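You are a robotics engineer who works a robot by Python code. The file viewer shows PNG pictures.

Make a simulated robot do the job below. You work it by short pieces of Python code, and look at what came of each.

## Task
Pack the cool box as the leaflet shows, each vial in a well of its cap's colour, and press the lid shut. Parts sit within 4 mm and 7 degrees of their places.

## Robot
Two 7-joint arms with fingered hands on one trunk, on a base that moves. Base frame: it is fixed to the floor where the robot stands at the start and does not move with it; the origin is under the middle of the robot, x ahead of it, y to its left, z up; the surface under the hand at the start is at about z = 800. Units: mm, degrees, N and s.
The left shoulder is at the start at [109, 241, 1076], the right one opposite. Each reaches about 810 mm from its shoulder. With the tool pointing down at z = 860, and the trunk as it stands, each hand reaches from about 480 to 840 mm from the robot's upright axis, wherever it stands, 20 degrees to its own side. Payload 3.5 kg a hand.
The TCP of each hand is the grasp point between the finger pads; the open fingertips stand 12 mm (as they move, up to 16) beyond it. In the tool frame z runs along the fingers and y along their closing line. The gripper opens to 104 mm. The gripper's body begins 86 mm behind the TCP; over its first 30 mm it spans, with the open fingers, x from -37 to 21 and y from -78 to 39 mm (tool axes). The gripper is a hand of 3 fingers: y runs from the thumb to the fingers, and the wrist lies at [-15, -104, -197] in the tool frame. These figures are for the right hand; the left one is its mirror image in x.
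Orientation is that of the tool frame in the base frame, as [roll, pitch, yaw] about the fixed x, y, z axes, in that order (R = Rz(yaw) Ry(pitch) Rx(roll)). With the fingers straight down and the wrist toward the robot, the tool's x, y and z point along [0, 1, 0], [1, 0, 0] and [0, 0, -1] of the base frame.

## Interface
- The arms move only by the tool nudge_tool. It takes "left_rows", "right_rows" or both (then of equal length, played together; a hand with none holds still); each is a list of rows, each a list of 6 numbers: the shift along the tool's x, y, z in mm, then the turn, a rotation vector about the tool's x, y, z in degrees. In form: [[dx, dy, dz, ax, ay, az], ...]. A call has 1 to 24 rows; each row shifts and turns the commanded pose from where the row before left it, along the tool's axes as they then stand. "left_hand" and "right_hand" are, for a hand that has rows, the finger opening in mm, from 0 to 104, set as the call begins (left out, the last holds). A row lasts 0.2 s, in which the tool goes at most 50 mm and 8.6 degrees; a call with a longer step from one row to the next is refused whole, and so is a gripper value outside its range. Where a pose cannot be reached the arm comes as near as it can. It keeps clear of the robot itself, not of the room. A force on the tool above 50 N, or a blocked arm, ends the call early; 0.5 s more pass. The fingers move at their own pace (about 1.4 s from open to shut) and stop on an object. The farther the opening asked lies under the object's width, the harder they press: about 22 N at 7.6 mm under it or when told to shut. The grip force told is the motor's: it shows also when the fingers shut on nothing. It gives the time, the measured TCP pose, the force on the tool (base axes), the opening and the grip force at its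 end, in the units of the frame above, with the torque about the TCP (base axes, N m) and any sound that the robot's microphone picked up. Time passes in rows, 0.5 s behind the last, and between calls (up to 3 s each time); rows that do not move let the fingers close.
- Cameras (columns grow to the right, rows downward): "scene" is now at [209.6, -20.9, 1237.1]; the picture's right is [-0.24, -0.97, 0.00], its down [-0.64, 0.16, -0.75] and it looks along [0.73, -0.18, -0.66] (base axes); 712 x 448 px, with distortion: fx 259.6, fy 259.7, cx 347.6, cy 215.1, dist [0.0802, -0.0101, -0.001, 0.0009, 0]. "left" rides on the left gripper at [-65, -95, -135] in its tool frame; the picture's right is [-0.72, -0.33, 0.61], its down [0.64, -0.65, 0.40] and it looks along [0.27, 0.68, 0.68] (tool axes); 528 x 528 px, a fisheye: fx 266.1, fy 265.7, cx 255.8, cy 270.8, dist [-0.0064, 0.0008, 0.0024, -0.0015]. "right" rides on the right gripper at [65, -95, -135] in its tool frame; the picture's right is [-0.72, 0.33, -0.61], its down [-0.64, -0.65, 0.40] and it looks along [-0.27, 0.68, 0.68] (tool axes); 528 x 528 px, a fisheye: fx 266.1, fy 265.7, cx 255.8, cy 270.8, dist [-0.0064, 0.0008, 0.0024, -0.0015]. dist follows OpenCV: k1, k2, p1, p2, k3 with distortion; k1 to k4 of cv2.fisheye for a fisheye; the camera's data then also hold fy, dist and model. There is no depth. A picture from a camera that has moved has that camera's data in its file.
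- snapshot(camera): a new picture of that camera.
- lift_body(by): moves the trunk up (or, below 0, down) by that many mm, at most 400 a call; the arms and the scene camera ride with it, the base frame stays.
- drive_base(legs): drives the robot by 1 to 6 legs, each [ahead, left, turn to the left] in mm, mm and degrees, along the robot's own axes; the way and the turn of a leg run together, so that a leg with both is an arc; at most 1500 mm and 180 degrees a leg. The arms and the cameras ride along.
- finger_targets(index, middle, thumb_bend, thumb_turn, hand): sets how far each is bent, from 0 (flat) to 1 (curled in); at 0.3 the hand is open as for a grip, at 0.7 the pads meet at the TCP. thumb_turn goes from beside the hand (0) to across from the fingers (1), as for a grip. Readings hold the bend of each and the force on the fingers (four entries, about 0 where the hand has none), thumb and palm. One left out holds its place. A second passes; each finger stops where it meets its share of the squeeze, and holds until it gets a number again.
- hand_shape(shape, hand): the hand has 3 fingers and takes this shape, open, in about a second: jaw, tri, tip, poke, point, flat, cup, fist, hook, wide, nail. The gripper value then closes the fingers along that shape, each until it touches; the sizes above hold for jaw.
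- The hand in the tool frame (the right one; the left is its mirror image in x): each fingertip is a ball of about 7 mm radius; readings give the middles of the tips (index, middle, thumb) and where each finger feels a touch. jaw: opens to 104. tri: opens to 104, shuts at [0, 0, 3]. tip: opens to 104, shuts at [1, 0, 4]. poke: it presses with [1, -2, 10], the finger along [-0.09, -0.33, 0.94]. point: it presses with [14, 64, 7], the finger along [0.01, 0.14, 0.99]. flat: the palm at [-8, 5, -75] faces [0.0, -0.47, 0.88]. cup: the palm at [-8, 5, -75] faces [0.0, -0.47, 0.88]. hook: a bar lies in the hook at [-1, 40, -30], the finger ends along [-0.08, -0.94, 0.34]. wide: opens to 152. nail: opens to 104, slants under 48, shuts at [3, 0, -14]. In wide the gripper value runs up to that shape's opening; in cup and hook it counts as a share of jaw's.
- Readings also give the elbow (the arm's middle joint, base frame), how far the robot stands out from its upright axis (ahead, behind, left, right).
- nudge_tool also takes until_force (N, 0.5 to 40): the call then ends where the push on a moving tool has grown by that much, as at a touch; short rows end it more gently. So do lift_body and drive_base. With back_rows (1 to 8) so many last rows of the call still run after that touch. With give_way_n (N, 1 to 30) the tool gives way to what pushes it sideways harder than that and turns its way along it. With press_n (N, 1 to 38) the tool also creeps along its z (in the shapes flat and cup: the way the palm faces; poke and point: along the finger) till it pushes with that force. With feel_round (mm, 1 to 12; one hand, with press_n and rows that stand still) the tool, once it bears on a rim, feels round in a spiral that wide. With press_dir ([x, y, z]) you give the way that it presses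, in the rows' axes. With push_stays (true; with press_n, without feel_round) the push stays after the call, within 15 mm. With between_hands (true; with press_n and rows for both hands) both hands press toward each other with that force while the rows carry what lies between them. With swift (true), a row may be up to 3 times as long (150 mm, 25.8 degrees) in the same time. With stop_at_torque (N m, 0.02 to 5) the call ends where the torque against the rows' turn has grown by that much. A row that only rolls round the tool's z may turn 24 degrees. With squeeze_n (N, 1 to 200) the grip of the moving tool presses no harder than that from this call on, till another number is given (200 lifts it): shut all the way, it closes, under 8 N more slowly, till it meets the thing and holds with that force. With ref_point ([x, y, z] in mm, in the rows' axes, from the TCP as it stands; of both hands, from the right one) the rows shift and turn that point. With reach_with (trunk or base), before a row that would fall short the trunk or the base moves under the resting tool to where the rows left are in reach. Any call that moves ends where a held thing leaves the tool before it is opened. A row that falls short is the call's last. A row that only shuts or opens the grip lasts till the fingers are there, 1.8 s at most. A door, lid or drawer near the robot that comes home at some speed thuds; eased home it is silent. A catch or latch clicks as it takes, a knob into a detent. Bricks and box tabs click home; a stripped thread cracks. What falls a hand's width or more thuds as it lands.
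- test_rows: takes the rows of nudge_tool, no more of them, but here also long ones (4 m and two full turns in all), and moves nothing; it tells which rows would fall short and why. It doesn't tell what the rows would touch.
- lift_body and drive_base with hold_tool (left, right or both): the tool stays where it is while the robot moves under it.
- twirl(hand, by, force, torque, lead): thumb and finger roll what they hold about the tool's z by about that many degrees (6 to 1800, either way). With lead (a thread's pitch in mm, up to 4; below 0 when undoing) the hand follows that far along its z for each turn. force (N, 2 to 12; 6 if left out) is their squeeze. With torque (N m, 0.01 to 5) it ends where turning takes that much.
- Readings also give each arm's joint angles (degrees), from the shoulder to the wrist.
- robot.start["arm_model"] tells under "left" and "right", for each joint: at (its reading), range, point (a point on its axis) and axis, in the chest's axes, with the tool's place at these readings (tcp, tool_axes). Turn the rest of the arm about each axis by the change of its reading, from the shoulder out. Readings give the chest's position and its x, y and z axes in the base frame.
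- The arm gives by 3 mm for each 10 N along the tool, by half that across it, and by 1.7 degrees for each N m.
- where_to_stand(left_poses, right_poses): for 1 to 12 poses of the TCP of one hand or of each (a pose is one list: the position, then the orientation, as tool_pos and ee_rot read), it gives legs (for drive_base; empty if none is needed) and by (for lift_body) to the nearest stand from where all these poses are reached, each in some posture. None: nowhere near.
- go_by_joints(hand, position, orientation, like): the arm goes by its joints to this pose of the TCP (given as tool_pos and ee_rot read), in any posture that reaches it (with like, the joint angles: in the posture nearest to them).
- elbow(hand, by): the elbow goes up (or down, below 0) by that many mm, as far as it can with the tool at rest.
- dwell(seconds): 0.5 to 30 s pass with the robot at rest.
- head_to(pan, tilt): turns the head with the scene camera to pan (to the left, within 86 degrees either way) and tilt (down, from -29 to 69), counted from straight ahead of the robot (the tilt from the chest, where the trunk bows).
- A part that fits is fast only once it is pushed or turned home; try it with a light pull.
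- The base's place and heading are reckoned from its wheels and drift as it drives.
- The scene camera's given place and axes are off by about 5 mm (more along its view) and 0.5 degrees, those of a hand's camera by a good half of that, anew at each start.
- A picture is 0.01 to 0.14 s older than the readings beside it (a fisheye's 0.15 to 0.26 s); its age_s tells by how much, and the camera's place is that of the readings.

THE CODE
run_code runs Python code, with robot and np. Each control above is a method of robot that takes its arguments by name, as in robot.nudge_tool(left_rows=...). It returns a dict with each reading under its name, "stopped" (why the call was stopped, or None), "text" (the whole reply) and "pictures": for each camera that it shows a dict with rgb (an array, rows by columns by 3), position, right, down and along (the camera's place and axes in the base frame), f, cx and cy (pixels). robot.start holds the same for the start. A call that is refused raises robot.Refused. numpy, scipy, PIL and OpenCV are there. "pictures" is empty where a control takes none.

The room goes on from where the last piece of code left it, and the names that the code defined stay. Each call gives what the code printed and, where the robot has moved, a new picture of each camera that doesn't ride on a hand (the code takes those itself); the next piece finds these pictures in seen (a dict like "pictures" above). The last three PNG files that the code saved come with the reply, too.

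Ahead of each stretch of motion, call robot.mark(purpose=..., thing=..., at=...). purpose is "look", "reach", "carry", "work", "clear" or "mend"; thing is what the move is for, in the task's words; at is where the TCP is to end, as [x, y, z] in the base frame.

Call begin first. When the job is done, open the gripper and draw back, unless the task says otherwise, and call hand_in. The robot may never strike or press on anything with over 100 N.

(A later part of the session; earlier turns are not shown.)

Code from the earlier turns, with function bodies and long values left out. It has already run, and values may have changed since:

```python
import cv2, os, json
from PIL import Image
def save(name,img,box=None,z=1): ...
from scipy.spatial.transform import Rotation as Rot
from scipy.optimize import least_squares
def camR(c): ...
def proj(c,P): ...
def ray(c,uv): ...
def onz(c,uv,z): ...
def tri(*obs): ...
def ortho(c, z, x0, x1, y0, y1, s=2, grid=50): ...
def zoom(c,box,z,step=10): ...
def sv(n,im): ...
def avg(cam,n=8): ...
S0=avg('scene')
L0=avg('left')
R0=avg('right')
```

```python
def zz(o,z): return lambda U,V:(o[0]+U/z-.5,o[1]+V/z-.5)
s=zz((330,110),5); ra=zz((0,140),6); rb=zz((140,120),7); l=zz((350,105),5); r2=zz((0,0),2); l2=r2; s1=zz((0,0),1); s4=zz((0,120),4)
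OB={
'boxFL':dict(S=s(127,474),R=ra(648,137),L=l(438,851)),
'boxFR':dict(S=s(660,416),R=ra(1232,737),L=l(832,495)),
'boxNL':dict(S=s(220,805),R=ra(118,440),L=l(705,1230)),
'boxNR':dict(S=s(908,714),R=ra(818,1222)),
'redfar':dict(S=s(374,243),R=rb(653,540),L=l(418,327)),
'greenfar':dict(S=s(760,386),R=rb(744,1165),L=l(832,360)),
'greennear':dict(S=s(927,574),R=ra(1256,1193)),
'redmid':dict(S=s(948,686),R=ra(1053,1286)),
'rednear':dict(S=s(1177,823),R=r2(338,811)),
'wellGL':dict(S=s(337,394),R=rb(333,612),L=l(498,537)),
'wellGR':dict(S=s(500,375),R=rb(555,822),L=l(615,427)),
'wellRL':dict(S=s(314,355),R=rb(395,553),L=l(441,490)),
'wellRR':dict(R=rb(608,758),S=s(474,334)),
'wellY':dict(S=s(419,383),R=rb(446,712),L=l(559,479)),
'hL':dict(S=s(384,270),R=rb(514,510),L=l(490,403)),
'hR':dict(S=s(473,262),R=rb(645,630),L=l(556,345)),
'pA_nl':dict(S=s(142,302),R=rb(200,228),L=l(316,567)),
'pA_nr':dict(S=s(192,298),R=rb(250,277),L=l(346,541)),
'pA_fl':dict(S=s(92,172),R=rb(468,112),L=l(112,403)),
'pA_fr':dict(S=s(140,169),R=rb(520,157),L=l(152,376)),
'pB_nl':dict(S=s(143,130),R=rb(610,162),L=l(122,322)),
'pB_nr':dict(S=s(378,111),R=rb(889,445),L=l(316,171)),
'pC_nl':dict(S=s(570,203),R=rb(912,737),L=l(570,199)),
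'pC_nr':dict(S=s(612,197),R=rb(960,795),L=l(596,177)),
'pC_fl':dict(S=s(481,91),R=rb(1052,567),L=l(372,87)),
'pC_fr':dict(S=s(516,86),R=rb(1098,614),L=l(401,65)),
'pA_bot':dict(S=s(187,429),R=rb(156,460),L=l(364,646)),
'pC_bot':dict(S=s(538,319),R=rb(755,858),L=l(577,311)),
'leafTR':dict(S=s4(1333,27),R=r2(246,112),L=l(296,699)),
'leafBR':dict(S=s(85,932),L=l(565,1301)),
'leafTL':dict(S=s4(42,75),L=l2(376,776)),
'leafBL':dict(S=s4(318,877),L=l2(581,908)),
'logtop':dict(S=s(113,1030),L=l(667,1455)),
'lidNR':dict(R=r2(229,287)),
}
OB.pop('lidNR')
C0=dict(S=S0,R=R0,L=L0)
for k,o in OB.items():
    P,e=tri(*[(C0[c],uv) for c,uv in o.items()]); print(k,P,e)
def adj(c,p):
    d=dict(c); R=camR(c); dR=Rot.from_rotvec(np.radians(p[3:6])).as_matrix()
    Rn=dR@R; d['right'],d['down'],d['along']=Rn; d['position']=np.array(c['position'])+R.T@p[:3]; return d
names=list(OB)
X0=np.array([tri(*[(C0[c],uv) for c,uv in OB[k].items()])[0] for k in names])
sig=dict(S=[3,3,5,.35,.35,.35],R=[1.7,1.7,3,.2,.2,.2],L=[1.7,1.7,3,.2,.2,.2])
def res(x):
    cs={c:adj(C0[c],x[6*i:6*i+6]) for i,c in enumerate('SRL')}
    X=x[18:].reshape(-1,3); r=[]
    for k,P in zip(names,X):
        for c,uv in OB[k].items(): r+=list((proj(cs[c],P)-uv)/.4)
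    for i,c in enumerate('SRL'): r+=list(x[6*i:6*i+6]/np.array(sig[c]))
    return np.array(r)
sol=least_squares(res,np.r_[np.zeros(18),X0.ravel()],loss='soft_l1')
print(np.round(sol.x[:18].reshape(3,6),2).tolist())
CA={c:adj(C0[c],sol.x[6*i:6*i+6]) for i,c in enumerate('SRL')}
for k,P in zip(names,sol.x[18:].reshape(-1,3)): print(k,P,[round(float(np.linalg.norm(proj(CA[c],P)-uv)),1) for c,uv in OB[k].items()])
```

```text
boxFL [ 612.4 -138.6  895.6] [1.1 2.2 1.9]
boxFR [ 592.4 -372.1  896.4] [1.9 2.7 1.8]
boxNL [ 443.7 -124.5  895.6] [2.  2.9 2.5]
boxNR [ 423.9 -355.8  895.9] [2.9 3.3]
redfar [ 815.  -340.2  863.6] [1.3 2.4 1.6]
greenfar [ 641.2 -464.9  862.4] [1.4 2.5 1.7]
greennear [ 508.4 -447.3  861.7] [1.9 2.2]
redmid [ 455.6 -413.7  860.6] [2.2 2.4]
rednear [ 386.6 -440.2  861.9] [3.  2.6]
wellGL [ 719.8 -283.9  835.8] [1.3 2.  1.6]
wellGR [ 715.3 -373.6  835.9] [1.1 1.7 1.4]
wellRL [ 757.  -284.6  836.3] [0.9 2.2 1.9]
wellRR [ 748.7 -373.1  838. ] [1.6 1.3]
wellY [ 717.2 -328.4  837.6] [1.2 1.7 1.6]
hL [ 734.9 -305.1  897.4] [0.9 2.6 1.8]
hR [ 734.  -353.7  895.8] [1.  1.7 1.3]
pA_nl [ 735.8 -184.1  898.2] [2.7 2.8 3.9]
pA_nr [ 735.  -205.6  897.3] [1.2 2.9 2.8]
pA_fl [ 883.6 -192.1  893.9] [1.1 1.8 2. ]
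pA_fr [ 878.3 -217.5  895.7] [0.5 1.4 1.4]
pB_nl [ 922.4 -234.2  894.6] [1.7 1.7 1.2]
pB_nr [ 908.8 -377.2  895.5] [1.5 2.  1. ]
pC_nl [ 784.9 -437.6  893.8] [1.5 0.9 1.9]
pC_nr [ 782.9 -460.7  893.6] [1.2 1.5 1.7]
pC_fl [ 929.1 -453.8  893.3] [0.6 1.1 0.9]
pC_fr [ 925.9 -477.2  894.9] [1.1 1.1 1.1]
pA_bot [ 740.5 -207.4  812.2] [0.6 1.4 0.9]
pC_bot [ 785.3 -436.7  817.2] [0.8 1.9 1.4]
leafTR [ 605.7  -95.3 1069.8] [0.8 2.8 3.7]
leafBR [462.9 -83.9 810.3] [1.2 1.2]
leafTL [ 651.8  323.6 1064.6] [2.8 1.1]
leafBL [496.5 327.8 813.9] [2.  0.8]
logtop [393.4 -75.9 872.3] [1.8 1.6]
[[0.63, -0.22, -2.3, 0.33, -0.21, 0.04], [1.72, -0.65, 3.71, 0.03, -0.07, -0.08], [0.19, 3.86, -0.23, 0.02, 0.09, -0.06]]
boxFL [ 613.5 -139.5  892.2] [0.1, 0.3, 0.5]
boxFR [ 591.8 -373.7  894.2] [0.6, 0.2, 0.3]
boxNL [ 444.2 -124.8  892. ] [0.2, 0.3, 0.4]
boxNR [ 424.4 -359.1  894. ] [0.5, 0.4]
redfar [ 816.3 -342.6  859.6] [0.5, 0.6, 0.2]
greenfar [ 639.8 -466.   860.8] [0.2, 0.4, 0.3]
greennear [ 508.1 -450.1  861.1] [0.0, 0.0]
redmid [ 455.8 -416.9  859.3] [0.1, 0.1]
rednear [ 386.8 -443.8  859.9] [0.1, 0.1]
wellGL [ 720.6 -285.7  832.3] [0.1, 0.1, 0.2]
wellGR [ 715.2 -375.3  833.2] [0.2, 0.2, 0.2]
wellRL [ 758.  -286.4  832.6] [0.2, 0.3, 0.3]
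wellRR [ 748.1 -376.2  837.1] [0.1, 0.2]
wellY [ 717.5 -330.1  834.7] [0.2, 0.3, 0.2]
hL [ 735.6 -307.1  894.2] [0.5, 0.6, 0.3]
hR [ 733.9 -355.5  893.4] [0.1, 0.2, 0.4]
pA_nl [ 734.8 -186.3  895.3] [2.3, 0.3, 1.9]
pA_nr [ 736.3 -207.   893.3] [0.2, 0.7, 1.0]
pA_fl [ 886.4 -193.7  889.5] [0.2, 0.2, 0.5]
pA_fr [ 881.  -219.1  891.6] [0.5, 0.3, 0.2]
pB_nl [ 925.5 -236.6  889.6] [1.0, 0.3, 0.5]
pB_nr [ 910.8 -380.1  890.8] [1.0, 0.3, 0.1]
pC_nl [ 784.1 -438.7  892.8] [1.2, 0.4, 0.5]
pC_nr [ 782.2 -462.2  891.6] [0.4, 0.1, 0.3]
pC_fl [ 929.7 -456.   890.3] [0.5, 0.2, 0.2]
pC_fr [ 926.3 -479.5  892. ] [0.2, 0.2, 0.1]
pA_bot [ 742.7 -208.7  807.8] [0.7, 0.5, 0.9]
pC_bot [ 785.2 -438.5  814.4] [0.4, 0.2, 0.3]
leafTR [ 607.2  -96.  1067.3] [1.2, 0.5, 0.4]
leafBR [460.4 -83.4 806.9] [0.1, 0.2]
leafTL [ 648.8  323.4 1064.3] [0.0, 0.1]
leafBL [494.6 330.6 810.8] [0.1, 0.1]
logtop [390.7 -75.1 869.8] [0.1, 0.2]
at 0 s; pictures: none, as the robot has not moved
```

```python
S,R,L=CA['S'],CA['R'],CA['L']
def prof(c,z,x,y0,y1):
    ys=np.arange(y0,y1,.5); P=np.stack([np.full_like(ys,x),ys,np.full_like(ys,z)],-1)
    out=0
    for dx in range(-10,11,2):
        uv=proj(c,P+[dx,-dx*.087,0]).astype(np.float32); out=out+cv2.remap(c['rgb'].mean(2).astype(np.float32),uv[None,:,0],uv[None,:,1],cv2.INTER_LINEAR)[0]
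    w=np.clip(np.median(out)-out-0.3*(np.median(out)-out.min()),0,None); return (w*ys).sum()/w.sum()
for z in (800,805,810,815):
    print(z,[[round(prof(c,z,x,-580,-480),1) for c in (S,R,L)] for x in (690,720)])
sv('a.png',ortho(L,808,330,1080,-560,380,1.5))
sv('b.png',np.hstack([zoom(R0,(60,60,210,170),5),cv2.resize(zoom(L0,(270,190,420,320),5),(635,550))]))
sv('c.png',np.vstack([zoom(S0,(100,290,280,380),6),zoom(L0,(280,400,460,490),6)]))
```

```text
800 [[np.float64(-534.7), np.float64(-508.4), np.float64(-528.7)], [np.float64(-534.3), np.float64(-531.8), np.float64(-531.6)]]
805 [[np.float64(-526.8), np.float64(-510.8), np.float64(-524.5)], [np.float64(-529.2), np.float64(-528.9), np.float64(-527.3)]]
810 [[np.float64(-519.2), np.float64(-522.4), np.float64(-520.2)], [np.float64(-524.3), np.float64(-526.2), np.float64(-523.0)]]
815 [[np.float64(-514.0), np.float64(-542.5), np.float64(-515.8)], [np.float64(-519.2), np.float64(-523.9), np.float64(-518.6)]]
at 0 s; pictures: a.png, b.png, c.png
```

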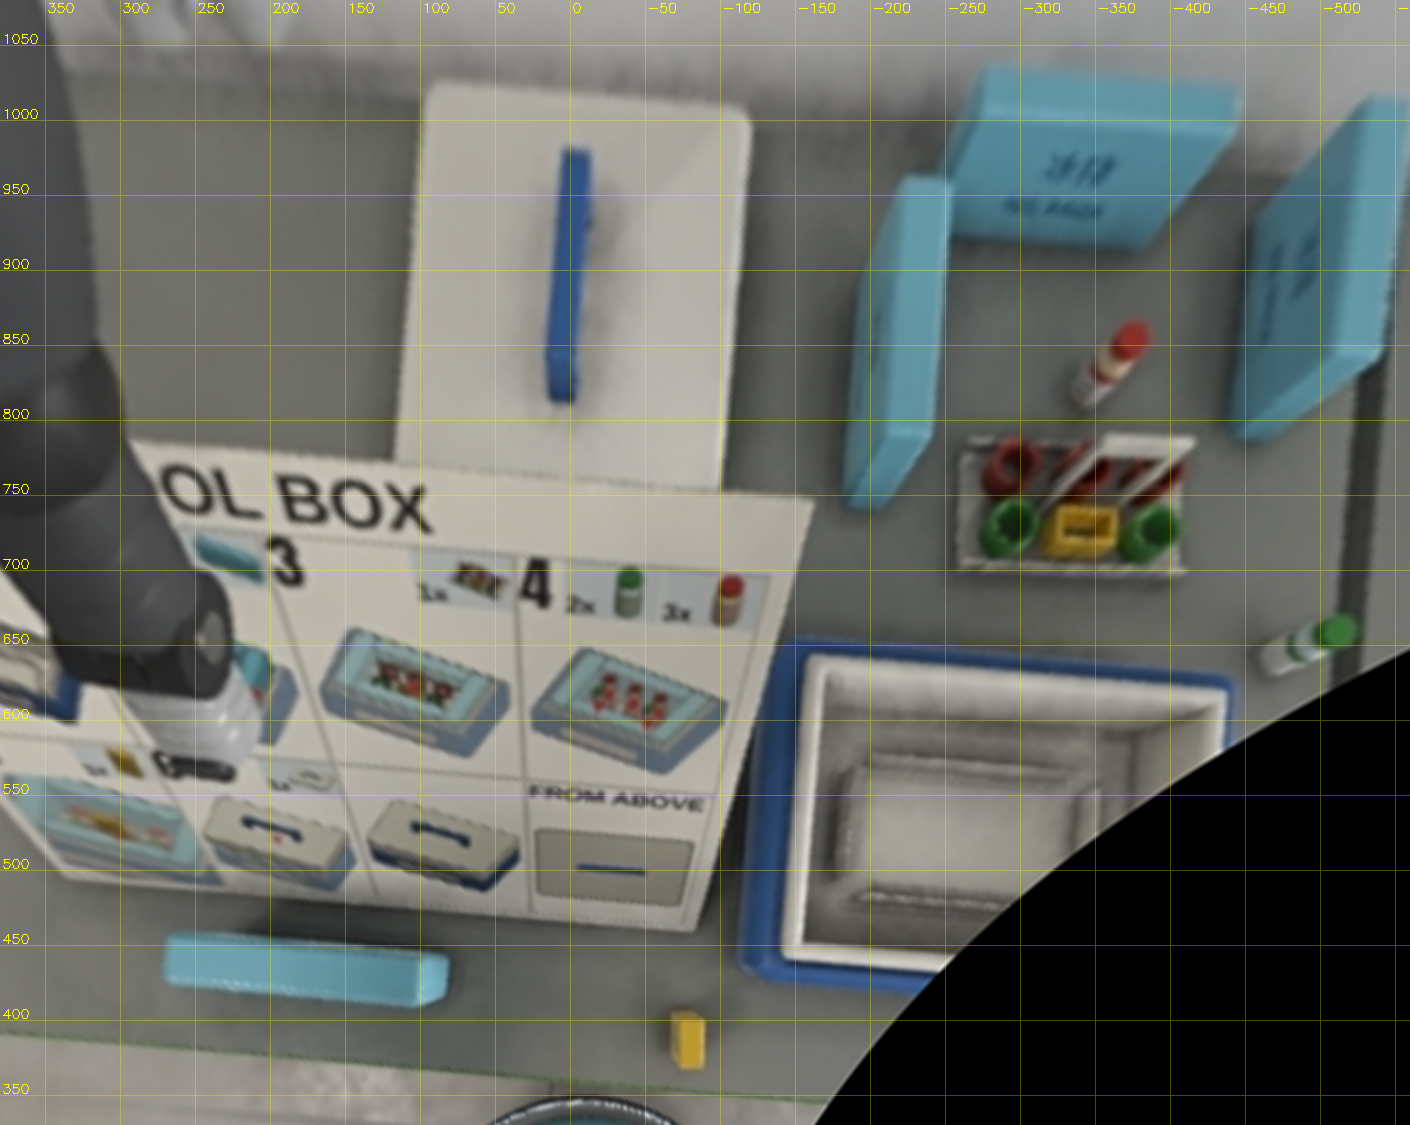

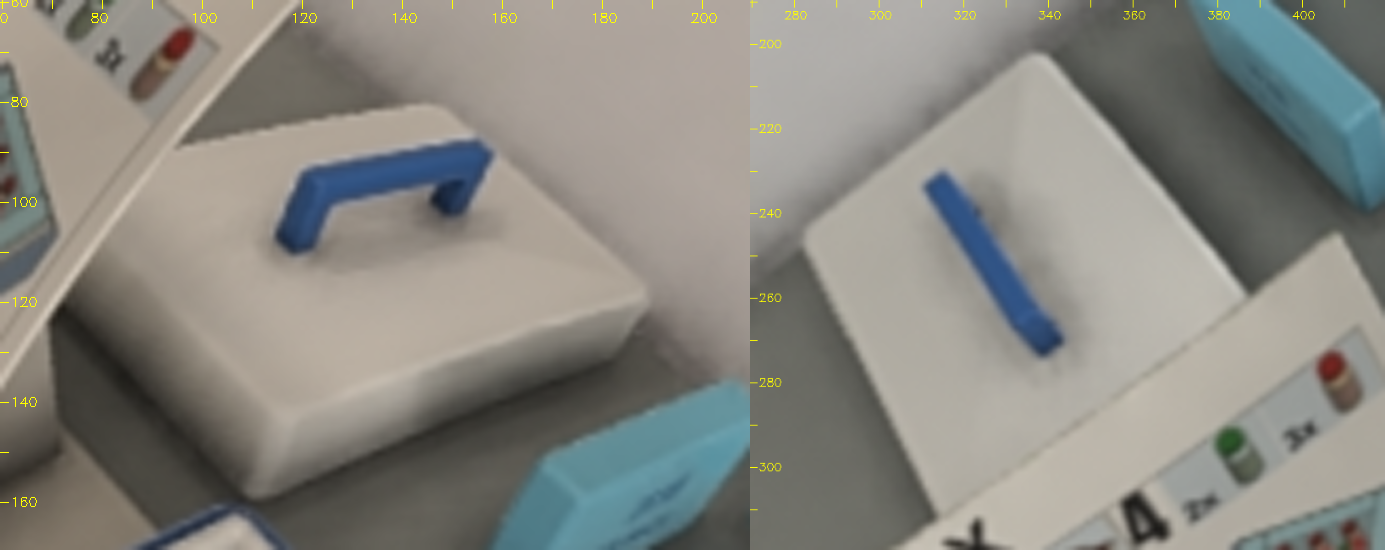

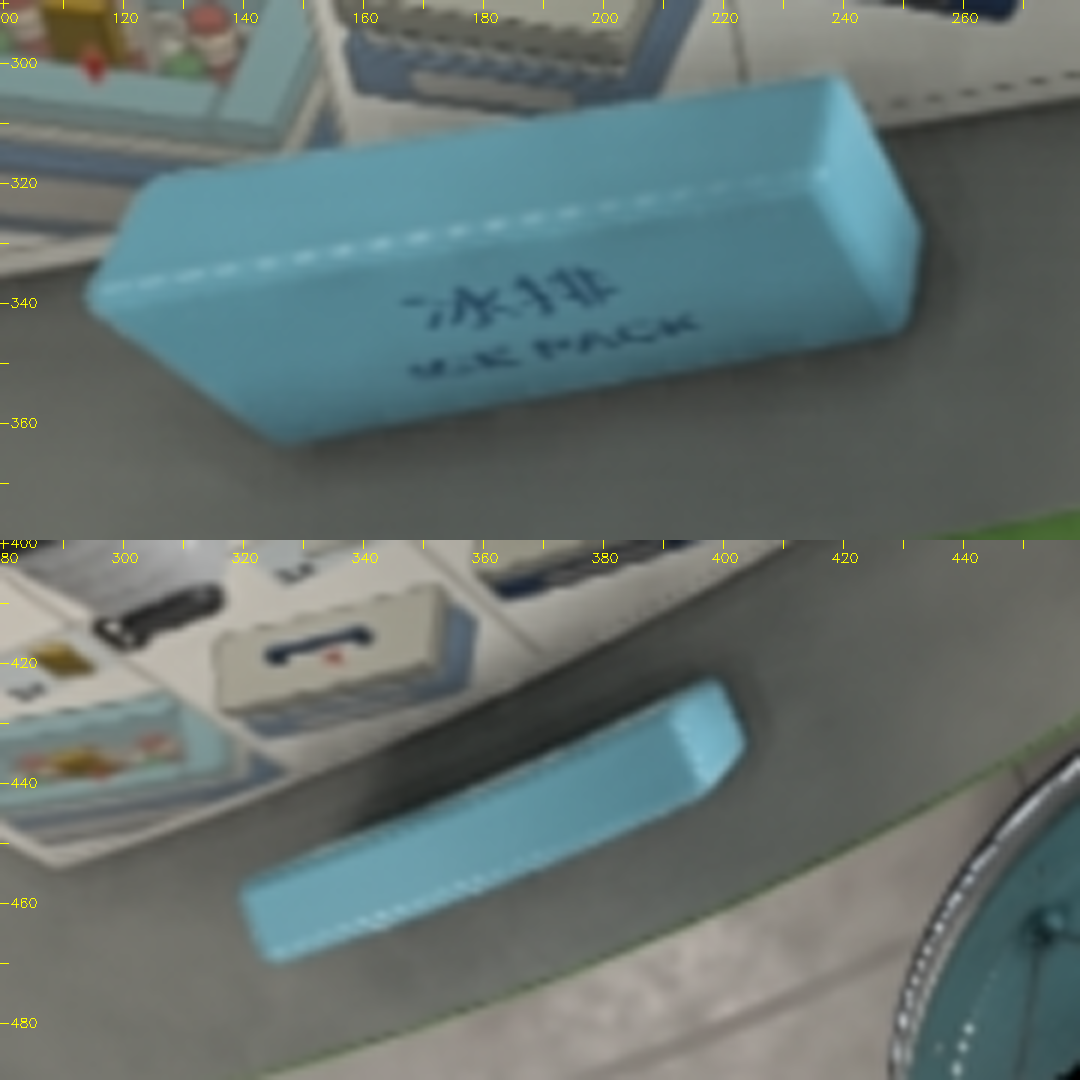

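```python
from scipy.spatial import ConvexHull
def T(*o):
    P,e=tri(*o); return P,np.round(e,1)
print('floorFR',T((S,s(610,540)),(L,l(812,615))))
print('floorFL',onz(R,ra(598,325),820))
print('farrib L',T((S,s(262,598)),(L,l(598,893)),(R,ra(618,422))))
print('farrib R',T((S,s(555,565)),(L,l(808,705))))
print('leftrib F',T((L,l(592,925)),(R,ra(571,407))))
print('leftrib N',T((L,l(688,1068)),(R,ra(372,547))))
print('rightrib F',T((S,s(592,580)),(L,l(842,692))))
print('rightrib N',T((S,s(678,698)),(R,ra(765,985))))
lr=zz((60,60),5); ll=lambda U,V:(270+(U-750)*150/635-.5,190+V*130/550-.5)
print('lid FR',T((R,lr(650,290)),(L,ll(1042,50))))
print('lid FL',T((R,lr(437,101)),(L,ll(802,238))))
print('lid hF',T((R,lr(486,146)),(L,ll(933,179))))
print('lid hN',T((R,lr(312,175)),(L,ll(1028,318))))
print('lid NRbot',onz(R,lr(256,502),807))
def rays(c,uv):
    uv=np.asarray(uv,float).reshape(-1,2); d=np.array(c['dist'],float)
    if c['model']=='radial':
        K=np.array([[c['f'],0,c['cx']],[0,c['fy'],c['cy']],[0,0,1.]])
        p=cv2.undistortPointsIter(uv[:,None,:],K,d,None,None,(3,100,1e-10))[:,0]
        v=np.c_[p,np.ones(len(p))]
    else:
        x=(uv[:,0]-c['cx'])/c['f']; y=(uv[:,1]-c['cy'])/c['fy']; td=np.hypot(x,y)+1e-12; th=td
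        for i in range(20): th=td/(1+d[0]*th**2+d[1]*th**4+d[2]*th**6+d[3]*th**8)
        v=np.c_[np.sin(th)*x/td,np.sin(th)*y/td,np.cos(th)]
    return v/np.linalg.norm(v,axis=1)[:,None]   # camera axes
def Rz(a): return Rot.from_euler('z',a,degrees=True).as_matrix()
_sph=np.array([[x,y,z] for x in (-1,0,1) for y in (-1,0,1) for z in (-1,0,1) if (x,y,z)!=(0,0,0)],float); _sph/=np.linalg.norm(_sph,axis=1)[:,None]
def rbox(cx,cy,z0,z1,yaw,dx,dy,r=0):
    c=np.array([[i*(dx/2-r),j*(dy/2-r),z] for i in(-1,1) for j in(-1,1) for z in (z0+r,z1-r)])
    if r>0: c=(c[:,None]+r*_sph[None]).reshape(-1,3)
    return c@Rz(yaw).T+[cx,cy,0]
def cyl(cx,cy,z0,z1,r,n=24):
    a=np.arange(n)*2*np.pi/n
    return np.array([[cx+r*np.cos(t),cy+r*np.sin(t),z] for z in (z0,z1) for t in a])
def hull_planes(c,P):
    q=(P-np.array(c['position']))@camR(c).T; m=q.mean(0); m/=np.linalg.norm(m)
    a=np.cross(m,[0.01,1,0.02]); a/=np.linalg.norm(a); b=np.cross(m,a)
    w=q@m; p=np.c_[q@a/w,q@b/w]; h=ConvexHull(p)
    N=h.equations[:,0:1]*a+h.equations[:,1:2]*b+h.equations[:,2:3]*m
    return N/np.linalg.norm(N,axis=1)[:,None],P[h.vertices]
def sdist(c,P,v): return (v@hull_planes(c,P)[0].T).max(1)*c['f']
def outline(c,P,step=1.5):
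    V=hull_planes(c,P)[1]; pts=[]
    for a,b in zip(V,np.roll(V,-1,0)):
        n=max(1,int(np.linalg.norm(proj(c,a)-proj(c,b))/step)) if np.abs(proj(c,np.array([a,b]))).max()<2000 else 20
        pts+= [a+(b-a)*t for t in np.arange(n)/n]
    return np.array(pts)
def samp(img,uv):
    uv=uv.astype(np.float32); return cv2.remap(img.astype(np.float32),uv[...,0],uv[...,1],cv2.INTER_CUBIC,borderMode=cv2.BORDER_REPLICATE)
def score(c,kind):
    f=c['rgb'].astype(np.float32); r,g,b=f[...,0],f[...,1],f[...,2]
    return dict(cyan=(g+b)/2-r,blue=b-r,red=r-(g+b)/2,green=g-(r+b)/2,yellow=(r+g)/2-b,white=r,lum=f.mean(2))[kind]
def edges(c,P,kind,w=3,thr=12,step=1.5):
    pts=outline(c,P,step); uv=proj(c,pts); cen=proj(c,P.mean(0))
    t=np.roll(uv,-1,0)-np.roll(uv,1,0); n=np.c_[t[:,1],-t[:,0]]; n/=np.linalg.norm(n,axis=1)[:,None]+1e-9
    if ((uv-cen)*n).sum()<0: n=-n
    ss=np.arange(-w-1.5,w+1.51,.25); pr=samp(score(c,kind),uv[:,None]+ss[None,:,None]*n[:,None])
    g=pr[:,:-4]-pr[:,4:]; sm=ss[2:-2]; out=[]
    H,W=c['rgb'].shape[:2]
    for i in range(len(uv)):
        if not(3<uv[i,0]<W-4 and 3<uv[i,1]<H-4): continue
        k=np.argmax(np.where(np.abs(sm)<=w,g[i],-1e9))
        if g[i,k]<thr or abs(sm[k])>=w: continue
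        lo,hi=max(0,k-4),min(len(sm),k+5); ww=np.clip(g[i,lo:hi]-.5*g[i,k],0,None)
        out.append(uv[i]+n[i]*(ww*sm[lo:hi]).sum()/ww.sum())
    return np.array(out).reshape(-1,2)
def over(c,box,z,models=(),pts=(),lines=()):
    im=zoom(c,box,z); f=lambda uv:((np.asarray(uv)-box[:2]+.5)*z)
    for P in models:
        q=f(proj(c,outline(c,P)));  cv2.polylines(im,[np.round(np.clip(q,-5000,5000)*8).astype(np.int32)],True,(255,0,255),1,cv2.LINE_AA,3)
    for Ln in lines:
        Ln=np.asarray(Ln,float); Q=np.concatenate([np.linspace(a,b,12) for a,b in zip(Ln[:-1],Ln[1:])])
        q=f(proj(c,Q)); cv2.polylines(im,[np.round(np.clip(q,-5000,5000)*8).astype(np.int32)],False,(255,255,0),1,cv2.LINE_AA,3)
    for p in pts:
        for q in f(p).reshape(-1,2): cv2.circle(im,(int(q[0]),int(q[1])),1,(255,128,0),-1)
    return im
par=dict(zt=807,pL=150,pT=26,pH=85,pr=2.5,Ax=810,Ay=-201,Aw=-5,Bx=930,By=-309,Bw=84,Cx=856,Cy=-459,Cw=-6,Dx=436,Dy=155,Dw=85,
 gx=389,gy=-75,gw=-3,gL=36,gT=14,gH=60,vH=53,cr=10.5,ch=8,
 v1x=816,v1y=-342.6,v2x=640,v2y=-466,v3x=508,v3y=-450,v4x=456,v4y=-417,v5x=387,v5y=-444,
 bx=518.5,by=-249.3,bw=-4.9,bX=194,bY=258,bH=72,br=6)
def models(p):
    m={k:(rbox(p[k+'x'],p[k+'y'],p['zt'],p['zt']+p['pH'],p[k+'w'],p['pL'],p['pT'],p['pr']),'cyan') for k in 'ABCD'}
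    m['g']=(rbox(p['gx'],p['gy'],p['zt'],p['zt']+p['gH'],p['gw'],p['gL'],p['gT'],1),'yellow')
    for i,k in zip('12345',['red','green','green','red','red']): m['v'+i]=(cyl(p['v'+i+'x'],p['v'+i+'y'],p['zt']+p['vH']-p['ch'],p['zt']+p['vH'],p['cr']),k)
    m['b']=(rbox(p['bx'],p['by'],p['zt'],p['zt']+p['bH'],p['bw'],p['bX'],p['bY'],p['br']),'blue')
    return m
vis=dict(S=['A','B','C','D','g','v1','v2','v3','v4','v5','b'],R=['A','B','C','v1','v2','v3','v4','v5','b'],L=['A','B','C','D','g','v1','v2','b'])
keys=list(par); xc=sol.x[:18].copy()
for it,w in enumerate((4,2.5,1.5,1.5)):
    cs={c:adj(C0[c],xc[6*i:6*i+6]) for i,c in enumerate('SRL')}; m=models(par)
    E={(c,k):edges(cs[c],m[k][0],m[k][1],w if k[0]!='v' else min(w,2),thr=8) for c in vis for k in vis[c]}
    EV={ck:rays(C0[ck[0]],e) for ck,e in E.items() if len(e)}
    def res2(x):
        p=dict(zip(keys,x[18:])); m=models(p); cs={c:adj(C0[c],x[6*i:6*i+6]) for i,c in enumerate('SRL')}
        r=[sdist(cs[c],m[k][0],v)/.5 for (c,k),v in EV.items()]
        r+=[x[6*i:6*i+6]/np.array(sig[c]) for i,c in enumerate('SRL')]
        r+=[[(p['pr']-2.5)/.5,(p['br']-6)/1]]
        return np.concatenate(r)
    so=least_squares(res2,np.r_[xc,[par[k] for k in keys]],loss='soft_l1',max_nfev=12,diff_step=None,x_scale='jac')
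    xc=so.x[:18]; par=dict(zip(keys,so.x[18:]))
print(np.round(xc.reshape(3,6),2).tolist()); print({k:round(float(v),1) for k,v in par.items()}, np.median(np.abs(so.fun))*.5)
cs={c:adj(C0[c],xc[6*i:6*i+6]) for i,c in enumerate('SRL')}; m=models(par)
sv('a.png',over(cs['S'],(100,110,590,370),3,[m[k][0] for k in vis['S']]))
sv('b.png',over(cs['R'],(0,120,320,420),4,[m[k][0] for k in vis['R']]))
sv('c.png',over(cs['L'],(300,105,528,480),4,[m[k][0] for k in vis['L']]))
```

```text
floorFR (array([ 581.8, -359.9,  834. ]), array([0.6, 0.6]))
floorFL [ 608.3 -147.   820. ]
farrib L (array([ 568.7, -187.7,  849.2]), array([0.5, 0.7, 0.4]))
farrib R (array([ 553.4, -311.3,  855.3]), array([0.7, 0.6]))
leftrib F (array([ 560.8, -176.1,  849.7]), array([0.3, 0.4]))
leftrib N (array([ 493.1, -168.9,  844.4]), array([0., 0.]))
rightrib F (array([ 546.9, -328.7,  849.4]), array([0.3, 0.3]))
rightrib N (array([ 474.5, -320.6,  855.3]), array([0.6, 0.8]))
lid FR (array([ 946. , -110.9,  863.8]), array([0.4, 0.4]))
lid FL (array([971.7,  84.4, 857.4]), array([0.3, 0.3]))
lid hF (array([894.4,  -6.4, 897.6]), array([0., 0.]))
lid hN (array([776. ,   1.6, 900.6]), array([0.1, 0. ]))
lid NRbot [700.3 -88.4 807. ]
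[[1.49, 0.2, -3.97, 0.45, -0.12, 0.21], [2.24, -1.06, 2.03, 0.34, -0.14, -0.07], [0.32, 5.57, 0.8, -0.04, -0.01, 0.15]]
{'zt': 803.9, 'pL': 148.3, 'pT': 29.0, 'pH': 83.4, 'pr': 3.5, 'Ax': 816.0, 'Ay': -202.1, 'Aw': -4.4, 'Bx': 935.2, 'By': -312.2, 'Bw': 85.5, 'Cx': 863.3, 'Cy': -464.6, 'Cw': -7.2, 'Dx': 434.4, 'Dy': 154.8, 'Dw': 84.7, 'gx': 389.9, 'gy': -76.2, 'gw': -1.6, 'gL': 27.5, 'gT': 12.5, 'gH': 63.4, 'vH': 54.8, 'cr': 9.4, 'ch': 6.7, 'v1x': 818.4, 'v1y': -344.8, 'v2x': 641.2, 'v2y': -470.1, 'v3x': 508.9, 'v3y': -454.4, 'v4x': 455.0, 'v4y': -419.7, 'v5x': 385.4, 'v5y': -447.2, 'bx': 518.5, 'by': -251.3, 'bw': -4.9, 'bX': 201.5, 'bY': 266.4, 'bH': 83.7, 'br': 10.4} 0.142852340852901
at 0 s; pictures: a.png, b.png, c.png
```

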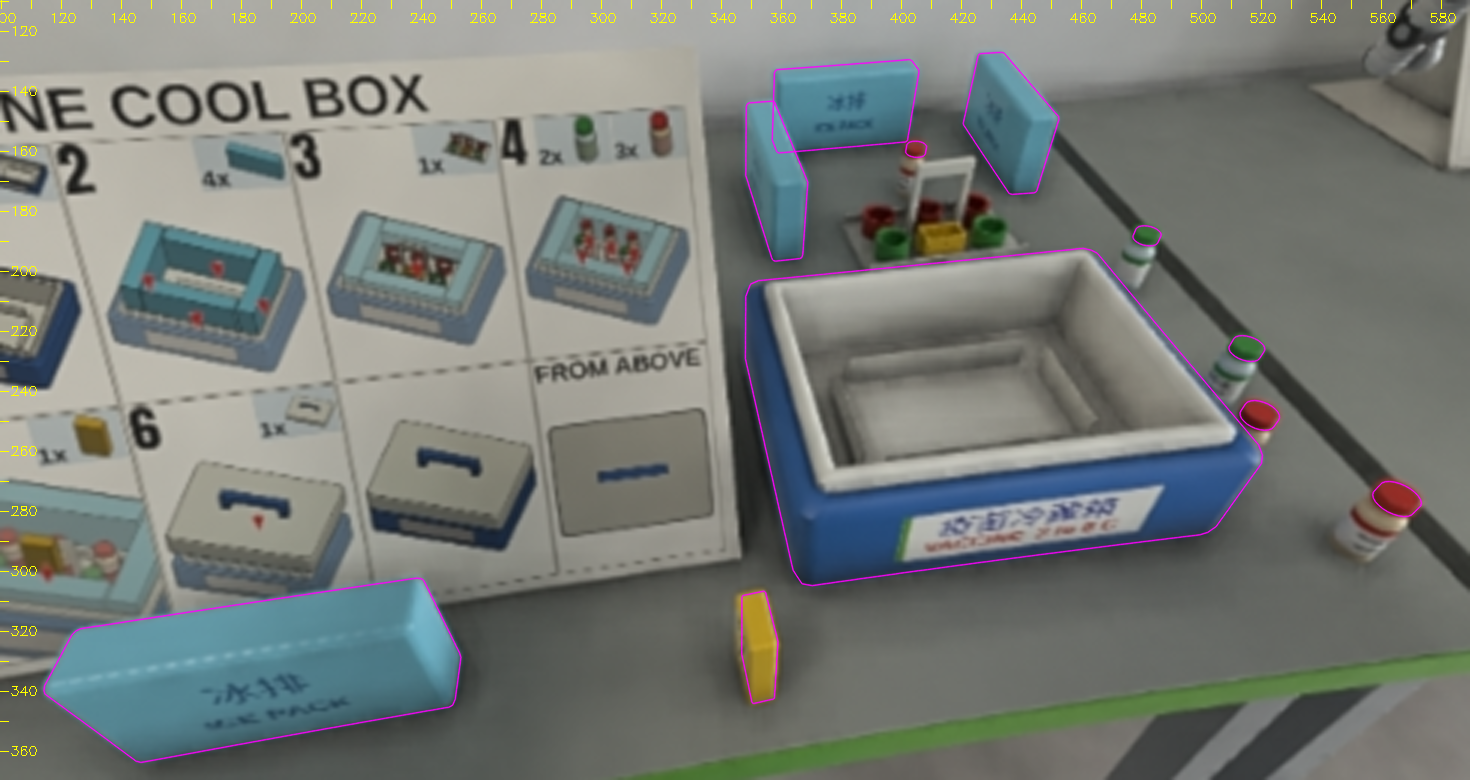

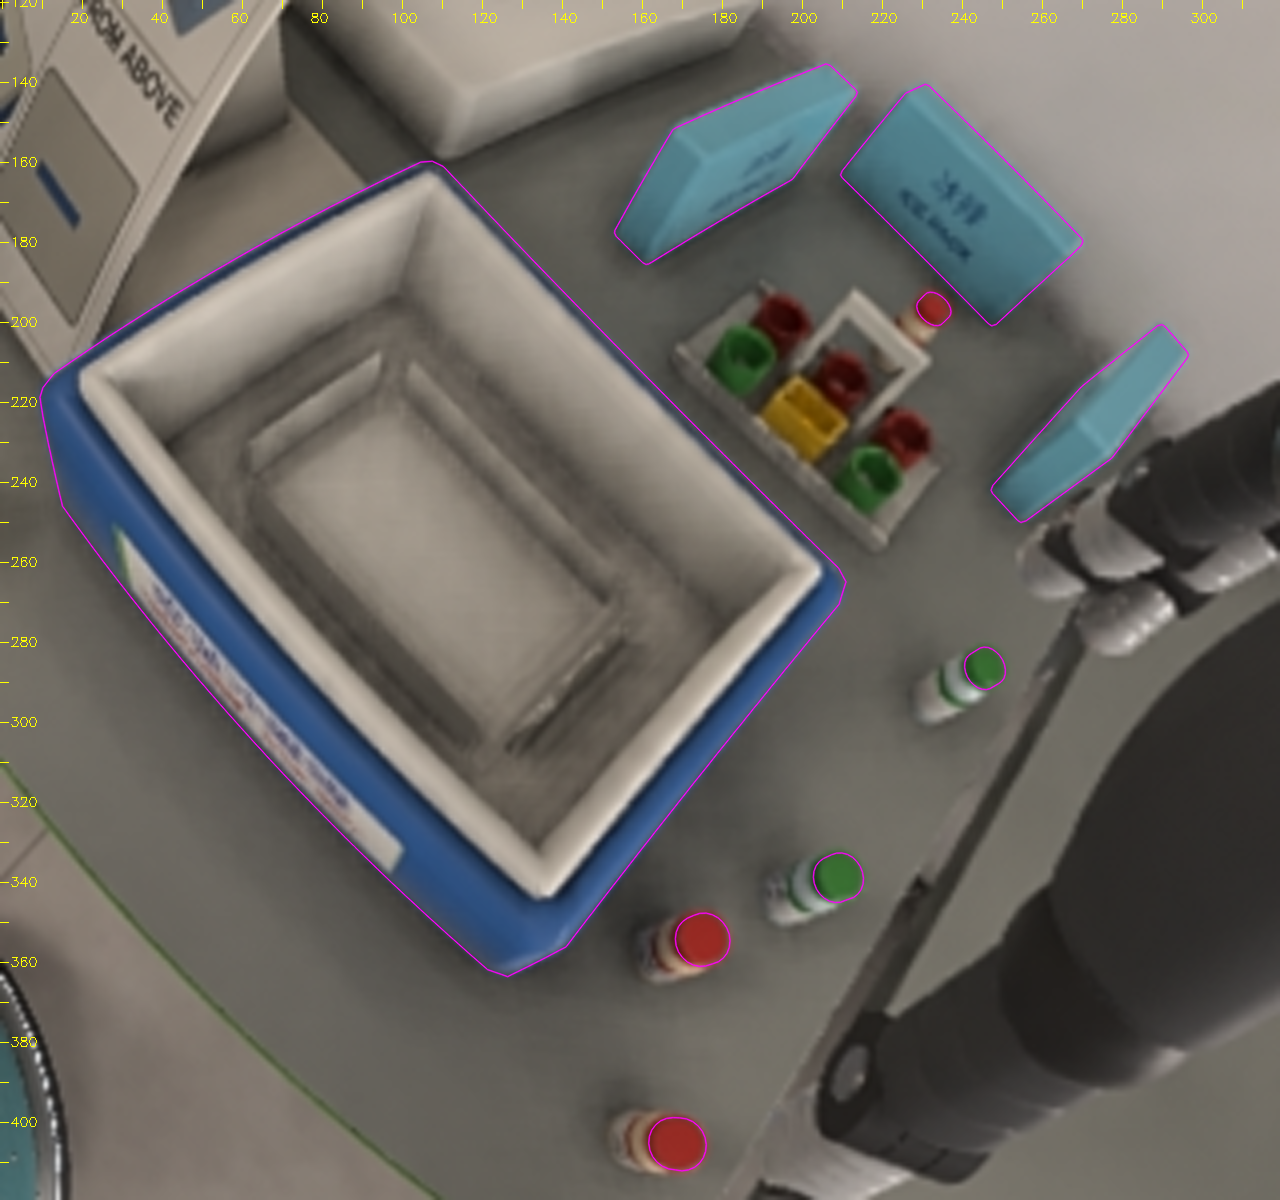

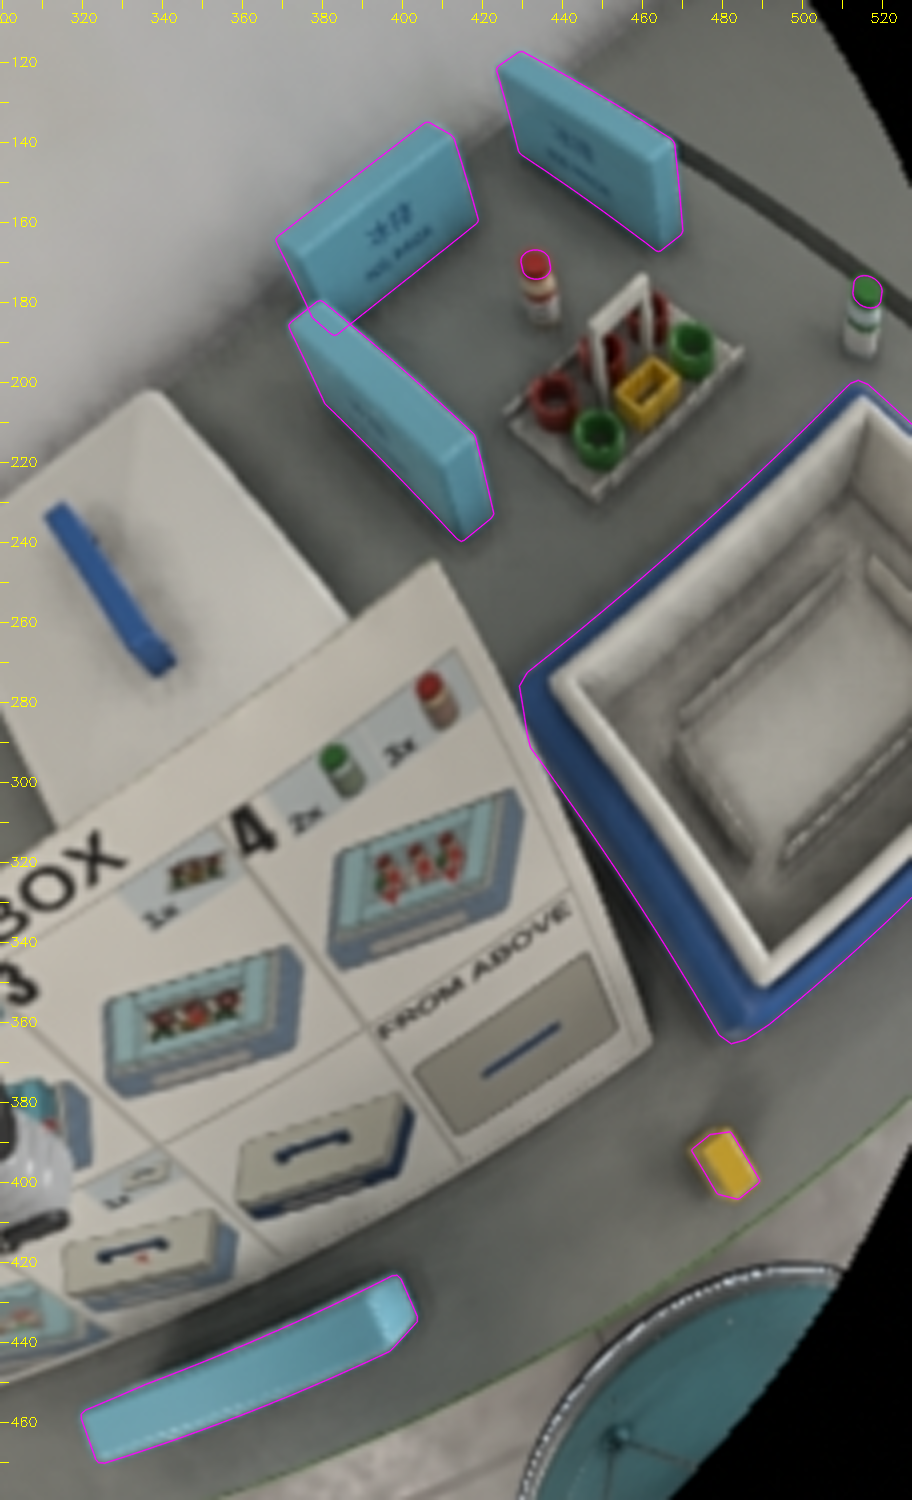

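```python
def P6(x,y,z,yaw): return [x,y,z,180,0,yaw]
poses=dict(A=P6(816,-202,878,175.6),B=P6(935,-312,878,85.5),C=P6(863,-464,878,173),D=P6(434,155,878,85),
 sL=P6(526,-157,902,175),sR=P6(510,-345,902,175),sN=P6(457,-245,902,85),rack=P6(735,-332,888,87),
 v5=P6(386,-446,855,130),log=P6(390,-76,860,88),lid=P6(835,-2,890,176),lidup=P6(800,-50,1000,170))
for k,p in poses.items():
    r=robot.where_to_stand(right_poses=[p]); print(k,r['text'])
r=robot.where_to_stand(right_poses=list(poses.values())); print(r)
r=robot.where_to_stand(right_poses=[p for k,p in poses.items() if k!='D'],left_poses=[poses['D'],poses['sN']]); print(r)
```

```text
A legs: [[150.0, -75.0, 0.0], [0.0, 0.0, 30.0]]
by: 0.0
B legs: [[150.0, -150.0, 0.0], [0.0, 0.0, 30.0]]
by: 0.0
C legs: [[225.0, -150.0, 0.0], [0.0, 0.0, 30.0]]
by: 100.0
D legs: []
by: 0.0
sL legs: []
by: 0.0
sR legs: []
by: 0.0
sN legs: []
by: 0.0
rack legs: [[75.0, 0.0, 0.0]]
by: 0.0
v5 legs: []
by: 0.0
log legs: []
by: 0.0
lid legs: [[225.0, 0.0, 0.0], [0.0, 0.0, 30.0]]
by: 100.0
lidup legs: [[150.0, 0.0, 0.0], [0.0, 0.0, 30.0]]
by: 0.0
{'stopped': None, 'text': 'legs: None\nby: None', 'legs': None, 'by': None, 'pictures': {}}
{'stopped': None, 'text': 'legs: None\nby: None', 'legs': None, 'by': None, 'pictures': {}}
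at 0 s; pictures: scene
```

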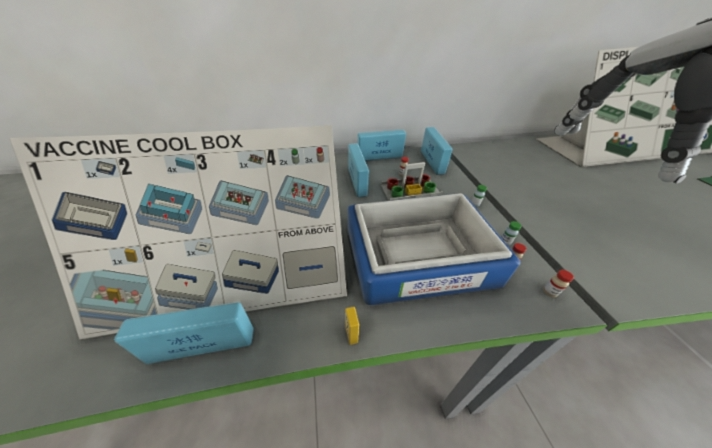

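```python
AM=robot.start['arm_model']; ST=robot.start
def rotm(ax,a):
    K=np.array([[0,-ax[2],ax[1]],[ax[2],0,-ax[0]],[-ax[1],ax[0],0]]); return np.eye(3)+np.sin(a)*K+(1-np.cos(a))*K@K
ARM={}
for h in AM:
    a=AM[h]; ax=np.array(a['axis']); ax/=np.linalg.norm(ax,axis=1)[:,None]
    ARM[h]=dict(at=np.array(a['at']),rng=np.array(a['range']),pt=np.array(a['point']),ax=ax,tcp=np.array(a['tcp']),R=Rot.from_matrix(np.array(a['tool_axes']).T).as_matrix())
def fk(h,q,full=False):
    a=ARM[h]; Rm=np.eye(3); t=np.zeros(3); pts=[]; axs=[]
    for i in range(7):
        pts.append(Rm@a['pt'][i]+t); axs.append(Rm@a['ax'][i])
        r=rotm(a['ax'][i],np.radians(q[i]-a['at'][i])); t=t+Rm@(a['pt'][i]-r@a['pt'][i]); Rm=Rm@r
    p=Rm@a['tcp']+t; Ro=Rm@a['R']
    return (p,Ro,np.array(pts),np.array(axs)) if full else (p,Ro)
def chest_of(r): return np.array(r['chest position'],float),np.array(r['chest axes'],float).T
CH0=chest_of(ST)
def chest_at(bx,by,hd,ch=CH0): return Rz(hd)@ch[0]+[bx,by,0],Rz(hd)@ch[1]
def eul(e): return Rot.from_euler('xyz',e,degrees=True).as_matrix()
def ik(h,p,Rm,ch,q0,n=60,mg=3):
    pc=ch[1].T@(np.array(p)-ch[0]); Rc=ch[1].T@Rm; q=np.array(q0,float); rng=ARM[h]['rng']
    lo,hi=rng[:,0]+mg,rng[:,1]-mg; q=np.clip(q,lo,hi)
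    for i in range(n):
        P,Ro,pts,axs=fk(h,q,True)
        e=np.r_[pc-P,200*Rot.from_matrix(Rc@Ro.T).as_rotvec()]
        if np.linalg.norm(e)<.3: break
        J=np.r_[np.cross(axs,P-pts).T,200*axs.T]
        for k in range(2):
            dq=J.T@np.linalg.solve(J@J.T+150*np.eye(6),e*min(1,60/np.linalg.norm(e)))
            blk=((q<=lo+1e-6)&(dq<0))|((q>=hi-1e-6)&(dq>0))
            if not blk.any(): break
            J[:,blk]=0
        q=np.clip(q+np.degrees(dq),lo,hi)
    return q,np.linalg.norm(e),(ch[1]@pts.T).T+ch[0]
def TR(yaw,lean_y=0,lean_x=0): return eul([180,0,yaw])@Rot.from_rotvec(np.radians([lean_x,lean_y,0])).as_matrix()
qR0=np.array(ST['right_joint angles']); qL0=np.array(ST['left_joint angles'])
for h,q in (('right',qR0),('left',qL0)):
    P,Ro,pts,axs=fk(h,q,True); print(h,(CH0[1]@pts.T).T+CH0[0],CH0[1]@P+CH0[0])
seeds=[qR0,np.array([70,60,10,60,90,-70,30.]),np.array([30,40,0,110,60,-90,0.])]
def best(h,p,Rm,ch):
    b=None
    for q0 in seeds:
        r=ik(h,p,Rm,ch,q0)
        if b is None or r[1]<b[1]: b=r
        if b[1]<1: break
    return b
for st in [(0,0,0),(100,0,0),(150,0,0),(180,0,0),(150,-100,15),(150,-150,30),(170,-50,10),(180,50,0),(150,-200,30),(120,-200,45)]:
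    ch=chest_at(*st); print(st,{k:int(best('right',p[:3],eul(p[3:]),ch)[1]) for k,p in poses.items()})
```

```text
right [[ 108.7 -173.9 1075. ]
 [ 108.7 -240.9 1075. ]
 [ 103.1 -330.3 1088.2]
 [ 112.6 -537.5 1137. ]
 [ 184.6 -511.2 1190.7]
 [ 315.8 -405.6 1277.1]
 [ 348.9 -405.6 1233.1]] [ 420.1 -390.5 1079.8]
left [[ 108.7  173.1 1075. ]
 [ 108.7  240.1 1075. ]
 [ 187.1  249.4 1119.2]
 [ 364.6  247.2 1237.1]
 [ 406.2  196.1 1303.6]
 [ 441.6   60.8 1431.1]
 [ 474.8   60.9 1387.2]] [ 546.3   46.  1234. ]
(0, 0, 0) {'A': 122, 'B': 156, 'C': 171, 'D': 0, 'sL': 0, 'sR': 0, 'sN': 2, 'rack': 0, 'v5': 0, 'log': 10, 'lid': 168, 'lidup': 139}
(100, 0, 0) {'A': 26, 'B': 74, 'C': 106, 'D': 14, 'sL': 0, 'sR': 0, 'sN': 69, 'rack': 0, 'v5': 0, 'log': 51, 'lid': 135, 'lidup': 28}
(150, 0, 0) {'A': 0, 'B': 0, 'C': 76, 'D': 33, 'sL': 0, 'sR': 0, 'sN': 101, 'rack': 0, 'v5': 0, 'log': 61, 'lid': 15, 'lidup': 0}
(180, 0, 0) {'A': 0, 'B': 0, 'C': 133, 'D': 47, 'sL': 2, 'sR': 0, 'sN': 121, 'rack': 0, 'v5': 0, 'log': 70, 'lid': 0, 'lidup': 0}
(150, -100, 15) {'A': 0, 'B': 0, 'C': 31, 'D': 39, 'sL': 19, 'sR': 0, 'sN': 122, 'rack': 0, 'v5': 18, 'log': 21, 'lid': 0, 'lidup': 0}
(150, -150, 30) {'A': 0, 'B': 0, 'C': 0, 'D': 8, 'sL': 49, 'sR': 26, 'sN': 132, 'rack': 0, 'v5': 15, 'log': 19, 'lid': 0, 'lidup': 0}
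(170, -50, 10) {'A': 0, 'B': 0, 'C': 31, 'D': 39, 'sL': 22, 'sR': 0, 'sN': 138, 'rack': 0, 'v5': 0, 'log': 47, 'lid': 0, 'lidup': 0}
(180, 50, 0) {'A': 0, 'B': 0, 'C': 75, 'D': 23, 'sL': 0, 'sR': 0, 'sN': 106, 'rack': 0, 'v5': 0, 'log': 99, 'lid': 0, 'lidup': 0}
(150, -200, 30) {'A': 0, 'B': 0, 'C': 0, 'D': 32, 'sL': 37, 'sR': 47, 'sN': 97, 'rack': 0, 'v5': 48, 'log': 24, 'lid': 0, 'lidup': 0}
(120, -200, 45) {'A': 0, 'B': 0, 'C': 0, 'D': 0, 'sL': 53, 'sR': 22, 'sN': 140, 'rack': 0, 'v5': 12, 'log': 20, 'lid': 0, 'lidup': 0}
at 0 s; pictures: none, as the robot has not moved
```

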